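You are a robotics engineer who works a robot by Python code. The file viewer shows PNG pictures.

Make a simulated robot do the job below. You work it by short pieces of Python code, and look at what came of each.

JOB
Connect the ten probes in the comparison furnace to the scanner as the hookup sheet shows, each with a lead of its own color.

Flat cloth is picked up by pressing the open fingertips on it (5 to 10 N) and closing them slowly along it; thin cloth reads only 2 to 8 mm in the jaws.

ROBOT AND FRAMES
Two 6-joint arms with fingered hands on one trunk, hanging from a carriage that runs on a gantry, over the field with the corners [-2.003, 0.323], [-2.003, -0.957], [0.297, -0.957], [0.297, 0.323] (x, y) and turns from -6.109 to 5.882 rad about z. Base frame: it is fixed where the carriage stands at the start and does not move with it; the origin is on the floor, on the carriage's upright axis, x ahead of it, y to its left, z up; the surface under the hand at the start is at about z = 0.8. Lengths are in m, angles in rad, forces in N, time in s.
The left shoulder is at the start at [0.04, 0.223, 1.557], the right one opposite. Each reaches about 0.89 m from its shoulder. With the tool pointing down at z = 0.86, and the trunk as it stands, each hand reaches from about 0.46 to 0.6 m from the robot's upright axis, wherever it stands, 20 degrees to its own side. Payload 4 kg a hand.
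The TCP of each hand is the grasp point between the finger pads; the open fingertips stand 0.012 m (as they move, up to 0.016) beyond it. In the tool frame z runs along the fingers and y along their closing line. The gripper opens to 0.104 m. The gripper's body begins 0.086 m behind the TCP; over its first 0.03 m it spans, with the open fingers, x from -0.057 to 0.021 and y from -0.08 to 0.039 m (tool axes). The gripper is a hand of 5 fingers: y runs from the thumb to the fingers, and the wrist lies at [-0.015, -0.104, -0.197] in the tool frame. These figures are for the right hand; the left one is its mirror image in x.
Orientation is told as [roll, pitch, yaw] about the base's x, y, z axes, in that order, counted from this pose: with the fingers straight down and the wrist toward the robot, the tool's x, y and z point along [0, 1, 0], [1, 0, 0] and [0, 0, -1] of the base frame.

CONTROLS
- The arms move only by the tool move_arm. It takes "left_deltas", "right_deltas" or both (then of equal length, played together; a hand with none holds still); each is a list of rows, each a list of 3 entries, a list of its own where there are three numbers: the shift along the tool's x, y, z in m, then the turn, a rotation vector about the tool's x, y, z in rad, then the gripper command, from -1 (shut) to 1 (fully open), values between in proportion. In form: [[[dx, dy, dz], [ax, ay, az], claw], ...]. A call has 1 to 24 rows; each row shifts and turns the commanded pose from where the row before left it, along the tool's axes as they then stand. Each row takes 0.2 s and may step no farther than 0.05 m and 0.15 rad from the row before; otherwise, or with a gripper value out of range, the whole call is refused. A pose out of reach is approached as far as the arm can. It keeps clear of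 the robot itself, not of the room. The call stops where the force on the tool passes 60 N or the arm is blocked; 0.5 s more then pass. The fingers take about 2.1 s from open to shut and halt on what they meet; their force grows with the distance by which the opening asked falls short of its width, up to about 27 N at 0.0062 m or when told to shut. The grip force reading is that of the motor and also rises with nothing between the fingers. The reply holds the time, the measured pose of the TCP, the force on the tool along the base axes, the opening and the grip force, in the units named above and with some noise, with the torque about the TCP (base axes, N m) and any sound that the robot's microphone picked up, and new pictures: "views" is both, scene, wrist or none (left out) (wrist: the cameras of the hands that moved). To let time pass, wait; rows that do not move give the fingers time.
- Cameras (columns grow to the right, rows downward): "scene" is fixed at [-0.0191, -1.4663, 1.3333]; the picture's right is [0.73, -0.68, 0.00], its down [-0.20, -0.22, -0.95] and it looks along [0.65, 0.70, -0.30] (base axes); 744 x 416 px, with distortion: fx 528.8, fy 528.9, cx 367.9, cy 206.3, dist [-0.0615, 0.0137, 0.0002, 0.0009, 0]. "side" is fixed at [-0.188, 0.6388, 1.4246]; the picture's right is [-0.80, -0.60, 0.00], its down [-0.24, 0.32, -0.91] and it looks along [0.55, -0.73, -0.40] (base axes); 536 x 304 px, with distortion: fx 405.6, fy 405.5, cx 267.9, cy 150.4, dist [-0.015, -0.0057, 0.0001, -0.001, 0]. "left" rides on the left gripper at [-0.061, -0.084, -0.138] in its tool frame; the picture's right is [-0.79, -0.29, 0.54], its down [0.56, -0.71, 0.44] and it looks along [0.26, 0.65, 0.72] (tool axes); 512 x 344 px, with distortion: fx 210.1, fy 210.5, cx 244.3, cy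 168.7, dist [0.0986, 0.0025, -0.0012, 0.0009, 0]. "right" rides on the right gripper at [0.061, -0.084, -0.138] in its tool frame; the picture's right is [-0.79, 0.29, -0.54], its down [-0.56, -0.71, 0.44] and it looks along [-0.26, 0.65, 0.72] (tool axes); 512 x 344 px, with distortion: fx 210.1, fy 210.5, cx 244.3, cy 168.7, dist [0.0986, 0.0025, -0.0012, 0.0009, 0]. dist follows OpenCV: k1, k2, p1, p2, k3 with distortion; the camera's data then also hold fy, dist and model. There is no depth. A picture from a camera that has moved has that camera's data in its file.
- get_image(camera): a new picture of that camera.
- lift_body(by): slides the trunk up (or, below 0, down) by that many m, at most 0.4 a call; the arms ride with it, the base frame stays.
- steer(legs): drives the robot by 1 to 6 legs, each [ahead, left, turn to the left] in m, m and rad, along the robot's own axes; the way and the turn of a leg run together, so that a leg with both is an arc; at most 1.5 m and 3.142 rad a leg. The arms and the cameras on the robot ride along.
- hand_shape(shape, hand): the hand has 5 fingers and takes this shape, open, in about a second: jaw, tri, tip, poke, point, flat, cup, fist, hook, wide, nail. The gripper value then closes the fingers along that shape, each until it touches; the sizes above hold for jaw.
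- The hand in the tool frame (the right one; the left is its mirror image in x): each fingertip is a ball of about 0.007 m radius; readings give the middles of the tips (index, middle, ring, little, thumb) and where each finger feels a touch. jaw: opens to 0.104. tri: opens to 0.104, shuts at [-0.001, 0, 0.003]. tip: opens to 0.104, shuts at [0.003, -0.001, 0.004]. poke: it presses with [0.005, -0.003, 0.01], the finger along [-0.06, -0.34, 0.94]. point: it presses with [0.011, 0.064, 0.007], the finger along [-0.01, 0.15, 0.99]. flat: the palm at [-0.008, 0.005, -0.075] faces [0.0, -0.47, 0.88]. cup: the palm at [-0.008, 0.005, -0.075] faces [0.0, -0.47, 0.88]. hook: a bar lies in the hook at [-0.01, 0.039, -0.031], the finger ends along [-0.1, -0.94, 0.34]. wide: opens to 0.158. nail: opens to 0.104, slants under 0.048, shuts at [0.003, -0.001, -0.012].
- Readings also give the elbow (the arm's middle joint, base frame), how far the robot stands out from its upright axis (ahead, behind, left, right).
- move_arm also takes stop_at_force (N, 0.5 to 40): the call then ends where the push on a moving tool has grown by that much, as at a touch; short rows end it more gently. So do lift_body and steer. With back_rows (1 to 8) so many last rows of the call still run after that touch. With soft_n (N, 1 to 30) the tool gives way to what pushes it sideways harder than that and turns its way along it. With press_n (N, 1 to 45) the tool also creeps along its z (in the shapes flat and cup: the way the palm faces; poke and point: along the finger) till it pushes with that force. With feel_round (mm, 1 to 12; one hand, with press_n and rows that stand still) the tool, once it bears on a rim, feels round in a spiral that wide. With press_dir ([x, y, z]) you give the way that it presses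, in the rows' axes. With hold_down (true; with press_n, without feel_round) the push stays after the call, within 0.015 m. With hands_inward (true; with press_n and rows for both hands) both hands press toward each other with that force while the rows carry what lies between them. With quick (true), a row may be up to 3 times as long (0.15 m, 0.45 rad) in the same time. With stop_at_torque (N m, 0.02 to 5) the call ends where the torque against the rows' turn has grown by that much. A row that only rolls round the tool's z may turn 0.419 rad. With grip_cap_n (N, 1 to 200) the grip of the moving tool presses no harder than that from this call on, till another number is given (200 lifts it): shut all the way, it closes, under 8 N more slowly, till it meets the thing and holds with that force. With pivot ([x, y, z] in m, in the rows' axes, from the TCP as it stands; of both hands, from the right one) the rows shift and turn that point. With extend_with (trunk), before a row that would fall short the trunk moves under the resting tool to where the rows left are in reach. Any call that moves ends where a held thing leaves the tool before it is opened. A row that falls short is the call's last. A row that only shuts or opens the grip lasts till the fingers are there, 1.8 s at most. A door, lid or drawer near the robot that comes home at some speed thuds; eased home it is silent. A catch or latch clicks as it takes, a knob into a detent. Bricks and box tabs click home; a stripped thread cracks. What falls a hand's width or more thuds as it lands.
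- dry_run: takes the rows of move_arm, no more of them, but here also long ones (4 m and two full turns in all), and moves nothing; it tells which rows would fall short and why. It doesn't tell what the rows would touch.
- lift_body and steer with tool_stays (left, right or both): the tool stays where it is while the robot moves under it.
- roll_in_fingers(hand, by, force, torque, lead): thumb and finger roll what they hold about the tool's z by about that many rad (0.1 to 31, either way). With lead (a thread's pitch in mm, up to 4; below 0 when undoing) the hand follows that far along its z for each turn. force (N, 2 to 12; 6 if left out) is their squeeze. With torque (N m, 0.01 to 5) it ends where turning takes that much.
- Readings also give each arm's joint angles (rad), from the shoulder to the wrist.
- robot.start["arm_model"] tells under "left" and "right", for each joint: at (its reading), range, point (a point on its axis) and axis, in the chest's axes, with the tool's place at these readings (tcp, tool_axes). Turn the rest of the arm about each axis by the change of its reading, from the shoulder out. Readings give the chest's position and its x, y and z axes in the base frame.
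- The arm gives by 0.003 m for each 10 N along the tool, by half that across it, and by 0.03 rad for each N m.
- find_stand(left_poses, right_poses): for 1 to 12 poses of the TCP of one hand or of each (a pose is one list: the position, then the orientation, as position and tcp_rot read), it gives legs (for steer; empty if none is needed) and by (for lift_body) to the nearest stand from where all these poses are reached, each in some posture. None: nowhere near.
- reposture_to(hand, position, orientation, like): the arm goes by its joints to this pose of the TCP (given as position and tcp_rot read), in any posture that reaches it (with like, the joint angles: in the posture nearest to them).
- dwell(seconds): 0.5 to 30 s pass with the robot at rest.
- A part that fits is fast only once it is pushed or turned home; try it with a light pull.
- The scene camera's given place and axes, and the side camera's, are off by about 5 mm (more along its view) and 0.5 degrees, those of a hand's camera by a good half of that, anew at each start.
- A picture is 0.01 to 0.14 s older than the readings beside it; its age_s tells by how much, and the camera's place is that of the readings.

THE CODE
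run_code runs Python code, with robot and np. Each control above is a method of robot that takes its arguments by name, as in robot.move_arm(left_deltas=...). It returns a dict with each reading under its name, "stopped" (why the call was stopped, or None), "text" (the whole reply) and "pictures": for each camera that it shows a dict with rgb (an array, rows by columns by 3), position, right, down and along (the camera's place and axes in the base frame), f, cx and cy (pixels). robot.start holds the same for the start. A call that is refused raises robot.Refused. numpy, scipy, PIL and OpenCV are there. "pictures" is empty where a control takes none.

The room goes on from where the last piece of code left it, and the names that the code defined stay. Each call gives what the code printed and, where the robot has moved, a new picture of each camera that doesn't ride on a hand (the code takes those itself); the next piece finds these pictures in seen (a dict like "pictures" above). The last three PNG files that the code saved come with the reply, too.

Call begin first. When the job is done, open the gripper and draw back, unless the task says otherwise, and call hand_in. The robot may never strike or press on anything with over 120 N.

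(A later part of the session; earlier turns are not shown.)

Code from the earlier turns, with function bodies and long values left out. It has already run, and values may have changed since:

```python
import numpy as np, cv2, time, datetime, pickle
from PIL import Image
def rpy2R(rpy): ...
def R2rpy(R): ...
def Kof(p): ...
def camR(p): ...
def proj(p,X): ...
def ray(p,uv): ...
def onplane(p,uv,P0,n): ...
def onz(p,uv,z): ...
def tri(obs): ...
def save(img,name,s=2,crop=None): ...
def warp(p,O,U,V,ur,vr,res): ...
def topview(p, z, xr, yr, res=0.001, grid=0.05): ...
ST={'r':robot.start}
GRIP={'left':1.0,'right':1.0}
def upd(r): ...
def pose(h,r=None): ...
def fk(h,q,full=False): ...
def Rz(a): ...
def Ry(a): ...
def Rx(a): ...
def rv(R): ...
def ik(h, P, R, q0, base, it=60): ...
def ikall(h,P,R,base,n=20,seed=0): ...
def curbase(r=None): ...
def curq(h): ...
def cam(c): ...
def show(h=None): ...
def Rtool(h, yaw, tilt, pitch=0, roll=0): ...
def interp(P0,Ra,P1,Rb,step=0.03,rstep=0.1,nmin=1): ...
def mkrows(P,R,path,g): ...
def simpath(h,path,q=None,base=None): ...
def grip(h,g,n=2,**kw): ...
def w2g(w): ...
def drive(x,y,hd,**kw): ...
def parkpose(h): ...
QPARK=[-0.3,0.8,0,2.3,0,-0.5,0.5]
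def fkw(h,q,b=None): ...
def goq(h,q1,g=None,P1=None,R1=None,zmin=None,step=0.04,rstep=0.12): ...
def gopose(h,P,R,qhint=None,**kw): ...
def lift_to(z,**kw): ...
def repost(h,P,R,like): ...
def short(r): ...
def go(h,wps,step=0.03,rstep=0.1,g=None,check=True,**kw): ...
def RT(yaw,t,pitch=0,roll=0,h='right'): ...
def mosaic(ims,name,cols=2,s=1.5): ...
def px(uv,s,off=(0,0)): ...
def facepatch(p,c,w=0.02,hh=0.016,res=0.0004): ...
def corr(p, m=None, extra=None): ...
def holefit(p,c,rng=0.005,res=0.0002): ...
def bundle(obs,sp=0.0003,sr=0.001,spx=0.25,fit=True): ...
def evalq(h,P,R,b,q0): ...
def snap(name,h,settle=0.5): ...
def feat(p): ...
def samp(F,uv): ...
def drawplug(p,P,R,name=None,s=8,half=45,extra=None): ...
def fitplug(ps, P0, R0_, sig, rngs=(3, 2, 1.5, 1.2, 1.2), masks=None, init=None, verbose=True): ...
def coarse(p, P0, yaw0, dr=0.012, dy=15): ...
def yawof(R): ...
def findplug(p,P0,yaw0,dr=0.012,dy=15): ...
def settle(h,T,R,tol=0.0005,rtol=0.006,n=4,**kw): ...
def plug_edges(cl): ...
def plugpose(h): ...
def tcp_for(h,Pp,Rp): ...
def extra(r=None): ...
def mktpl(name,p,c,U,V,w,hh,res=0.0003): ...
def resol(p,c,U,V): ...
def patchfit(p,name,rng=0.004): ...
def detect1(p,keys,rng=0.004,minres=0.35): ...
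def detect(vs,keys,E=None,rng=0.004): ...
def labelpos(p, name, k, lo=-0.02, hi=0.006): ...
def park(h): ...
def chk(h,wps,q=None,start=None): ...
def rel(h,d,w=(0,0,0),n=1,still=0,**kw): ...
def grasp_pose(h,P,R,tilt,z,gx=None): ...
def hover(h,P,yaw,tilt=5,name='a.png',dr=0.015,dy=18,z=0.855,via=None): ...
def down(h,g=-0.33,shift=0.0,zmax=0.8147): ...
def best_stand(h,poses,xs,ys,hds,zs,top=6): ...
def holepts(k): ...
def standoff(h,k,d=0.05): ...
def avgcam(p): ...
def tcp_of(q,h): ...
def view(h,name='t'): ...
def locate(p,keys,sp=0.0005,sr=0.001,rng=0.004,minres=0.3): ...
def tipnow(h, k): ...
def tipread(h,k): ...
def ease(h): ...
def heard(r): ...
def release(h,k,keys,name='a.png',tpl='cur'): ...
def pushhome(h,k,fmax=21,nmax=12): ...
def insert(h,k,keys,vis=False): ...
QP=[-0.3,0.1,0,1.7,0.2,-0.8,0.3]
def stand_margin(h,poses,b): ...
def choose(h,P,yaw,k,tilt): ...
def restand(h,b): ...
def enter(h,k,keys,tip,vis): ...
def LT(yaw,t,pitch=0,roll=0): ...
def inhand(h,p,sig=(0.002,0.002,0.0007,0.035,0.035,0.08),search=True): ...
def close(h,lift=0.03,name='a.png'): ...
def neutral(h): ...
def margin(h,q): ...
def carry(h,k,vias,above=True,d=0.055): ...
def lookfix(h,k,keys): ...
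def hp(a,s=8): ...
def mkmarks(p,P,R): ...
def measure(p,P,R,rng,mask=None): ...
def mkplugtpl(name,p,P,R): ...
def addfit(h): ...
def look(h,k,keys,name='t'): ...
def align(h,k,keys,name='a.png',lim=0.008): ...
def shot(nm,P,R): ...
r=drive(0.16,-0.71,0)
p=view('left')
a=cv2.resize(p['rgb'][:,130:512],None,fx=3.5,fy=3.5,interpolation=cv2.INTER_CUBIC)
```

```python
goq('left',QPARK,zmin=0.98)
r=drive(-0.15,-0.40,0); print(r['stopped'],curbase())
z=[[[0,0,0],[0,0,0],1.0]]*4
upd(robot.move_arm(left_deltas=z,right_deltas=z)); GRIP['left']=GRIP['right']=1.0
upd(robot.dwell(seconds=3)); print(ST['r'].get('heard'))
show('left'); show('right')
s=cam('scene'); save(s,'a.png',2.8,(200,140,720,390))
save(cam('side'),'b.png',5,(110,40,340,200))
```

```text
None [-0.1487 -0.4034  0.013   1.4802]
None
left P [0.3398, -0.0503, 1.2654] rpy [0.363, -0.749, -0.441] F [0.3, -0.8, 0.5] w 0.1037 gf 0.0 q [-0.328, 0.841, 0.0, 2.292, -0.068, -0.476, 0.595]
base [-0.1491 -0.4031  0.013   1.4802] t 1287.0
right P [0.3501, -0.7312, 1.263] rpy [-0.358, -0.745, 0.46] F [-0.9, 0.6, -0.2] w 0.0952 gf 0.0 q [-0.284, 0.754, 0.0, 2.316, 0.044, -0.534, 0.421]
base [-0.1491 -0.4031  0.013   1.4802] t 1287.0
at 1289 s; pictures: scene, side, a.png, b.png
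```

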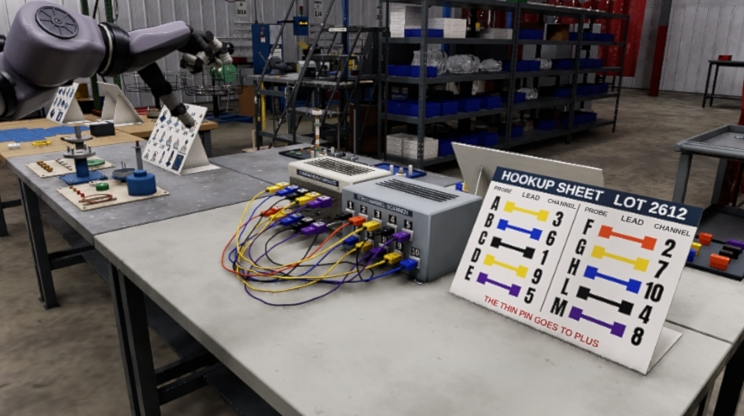

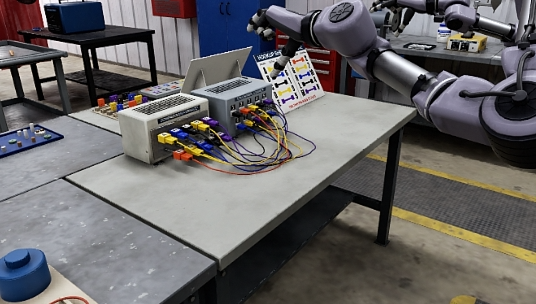

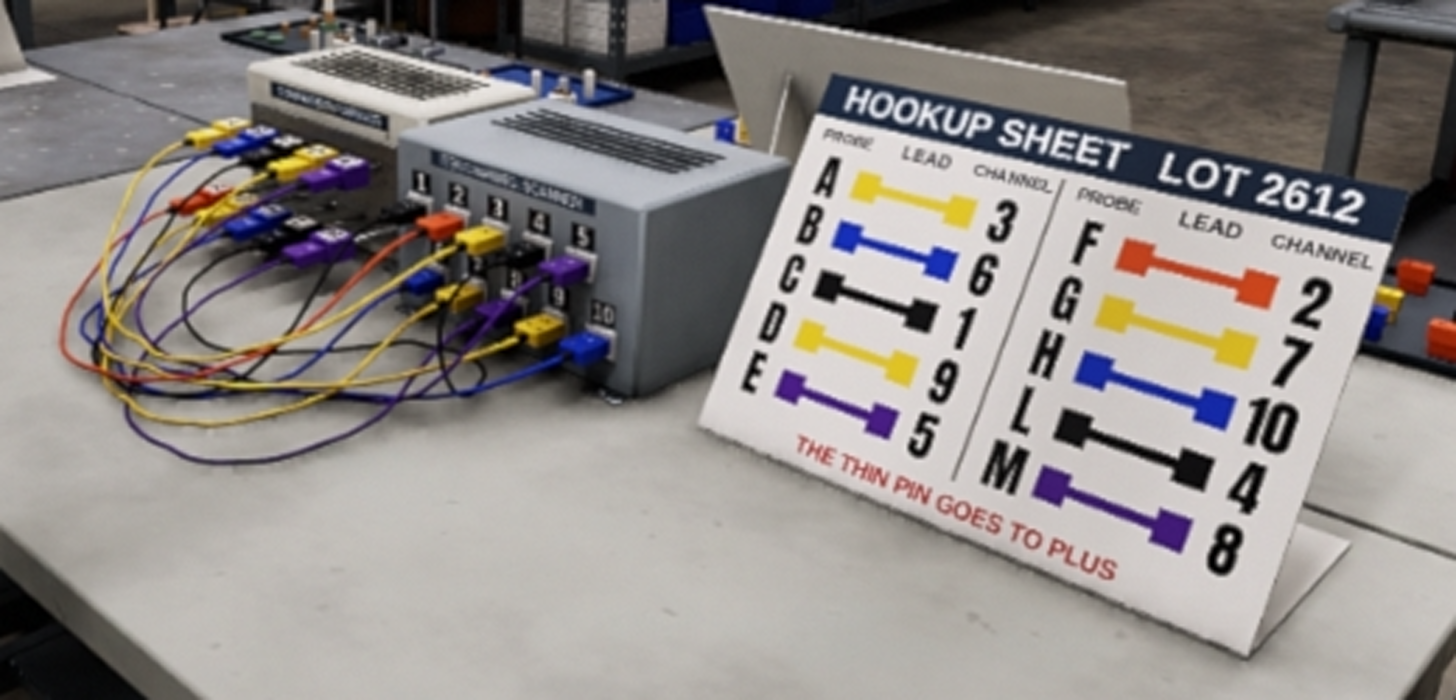

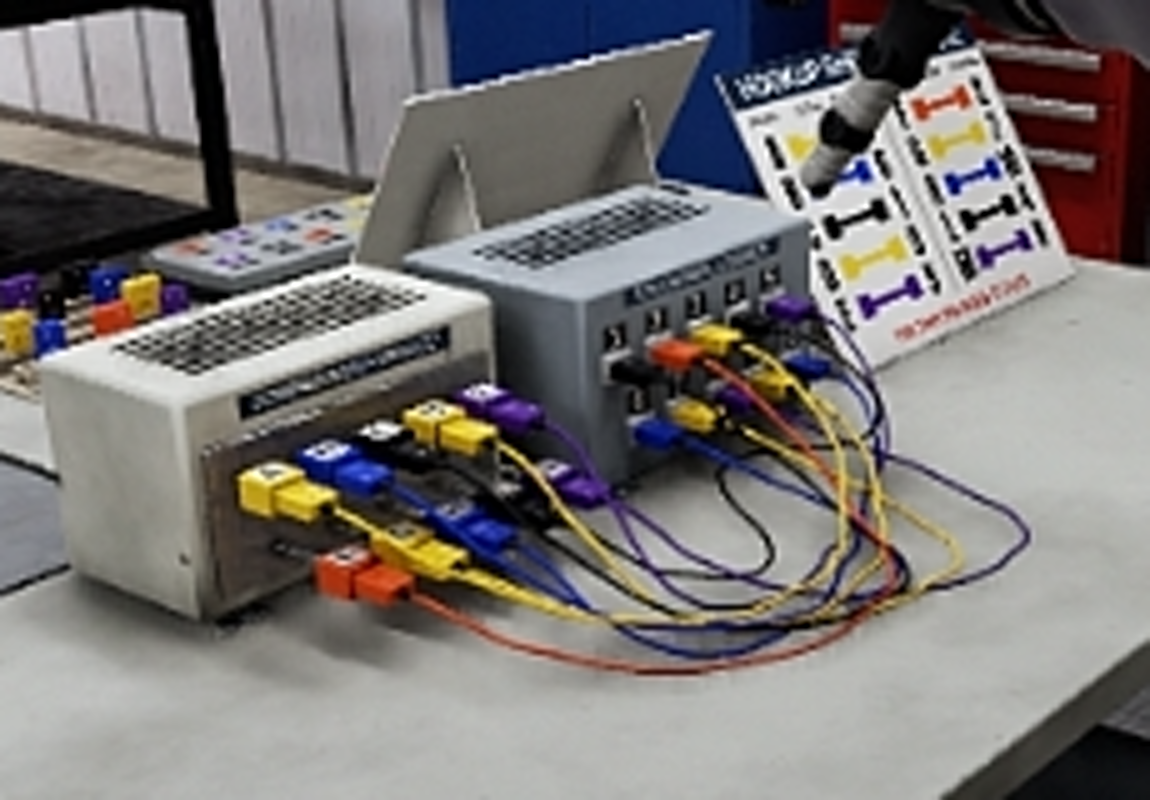

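Request:
hand_in()

```text
Handed in.
```

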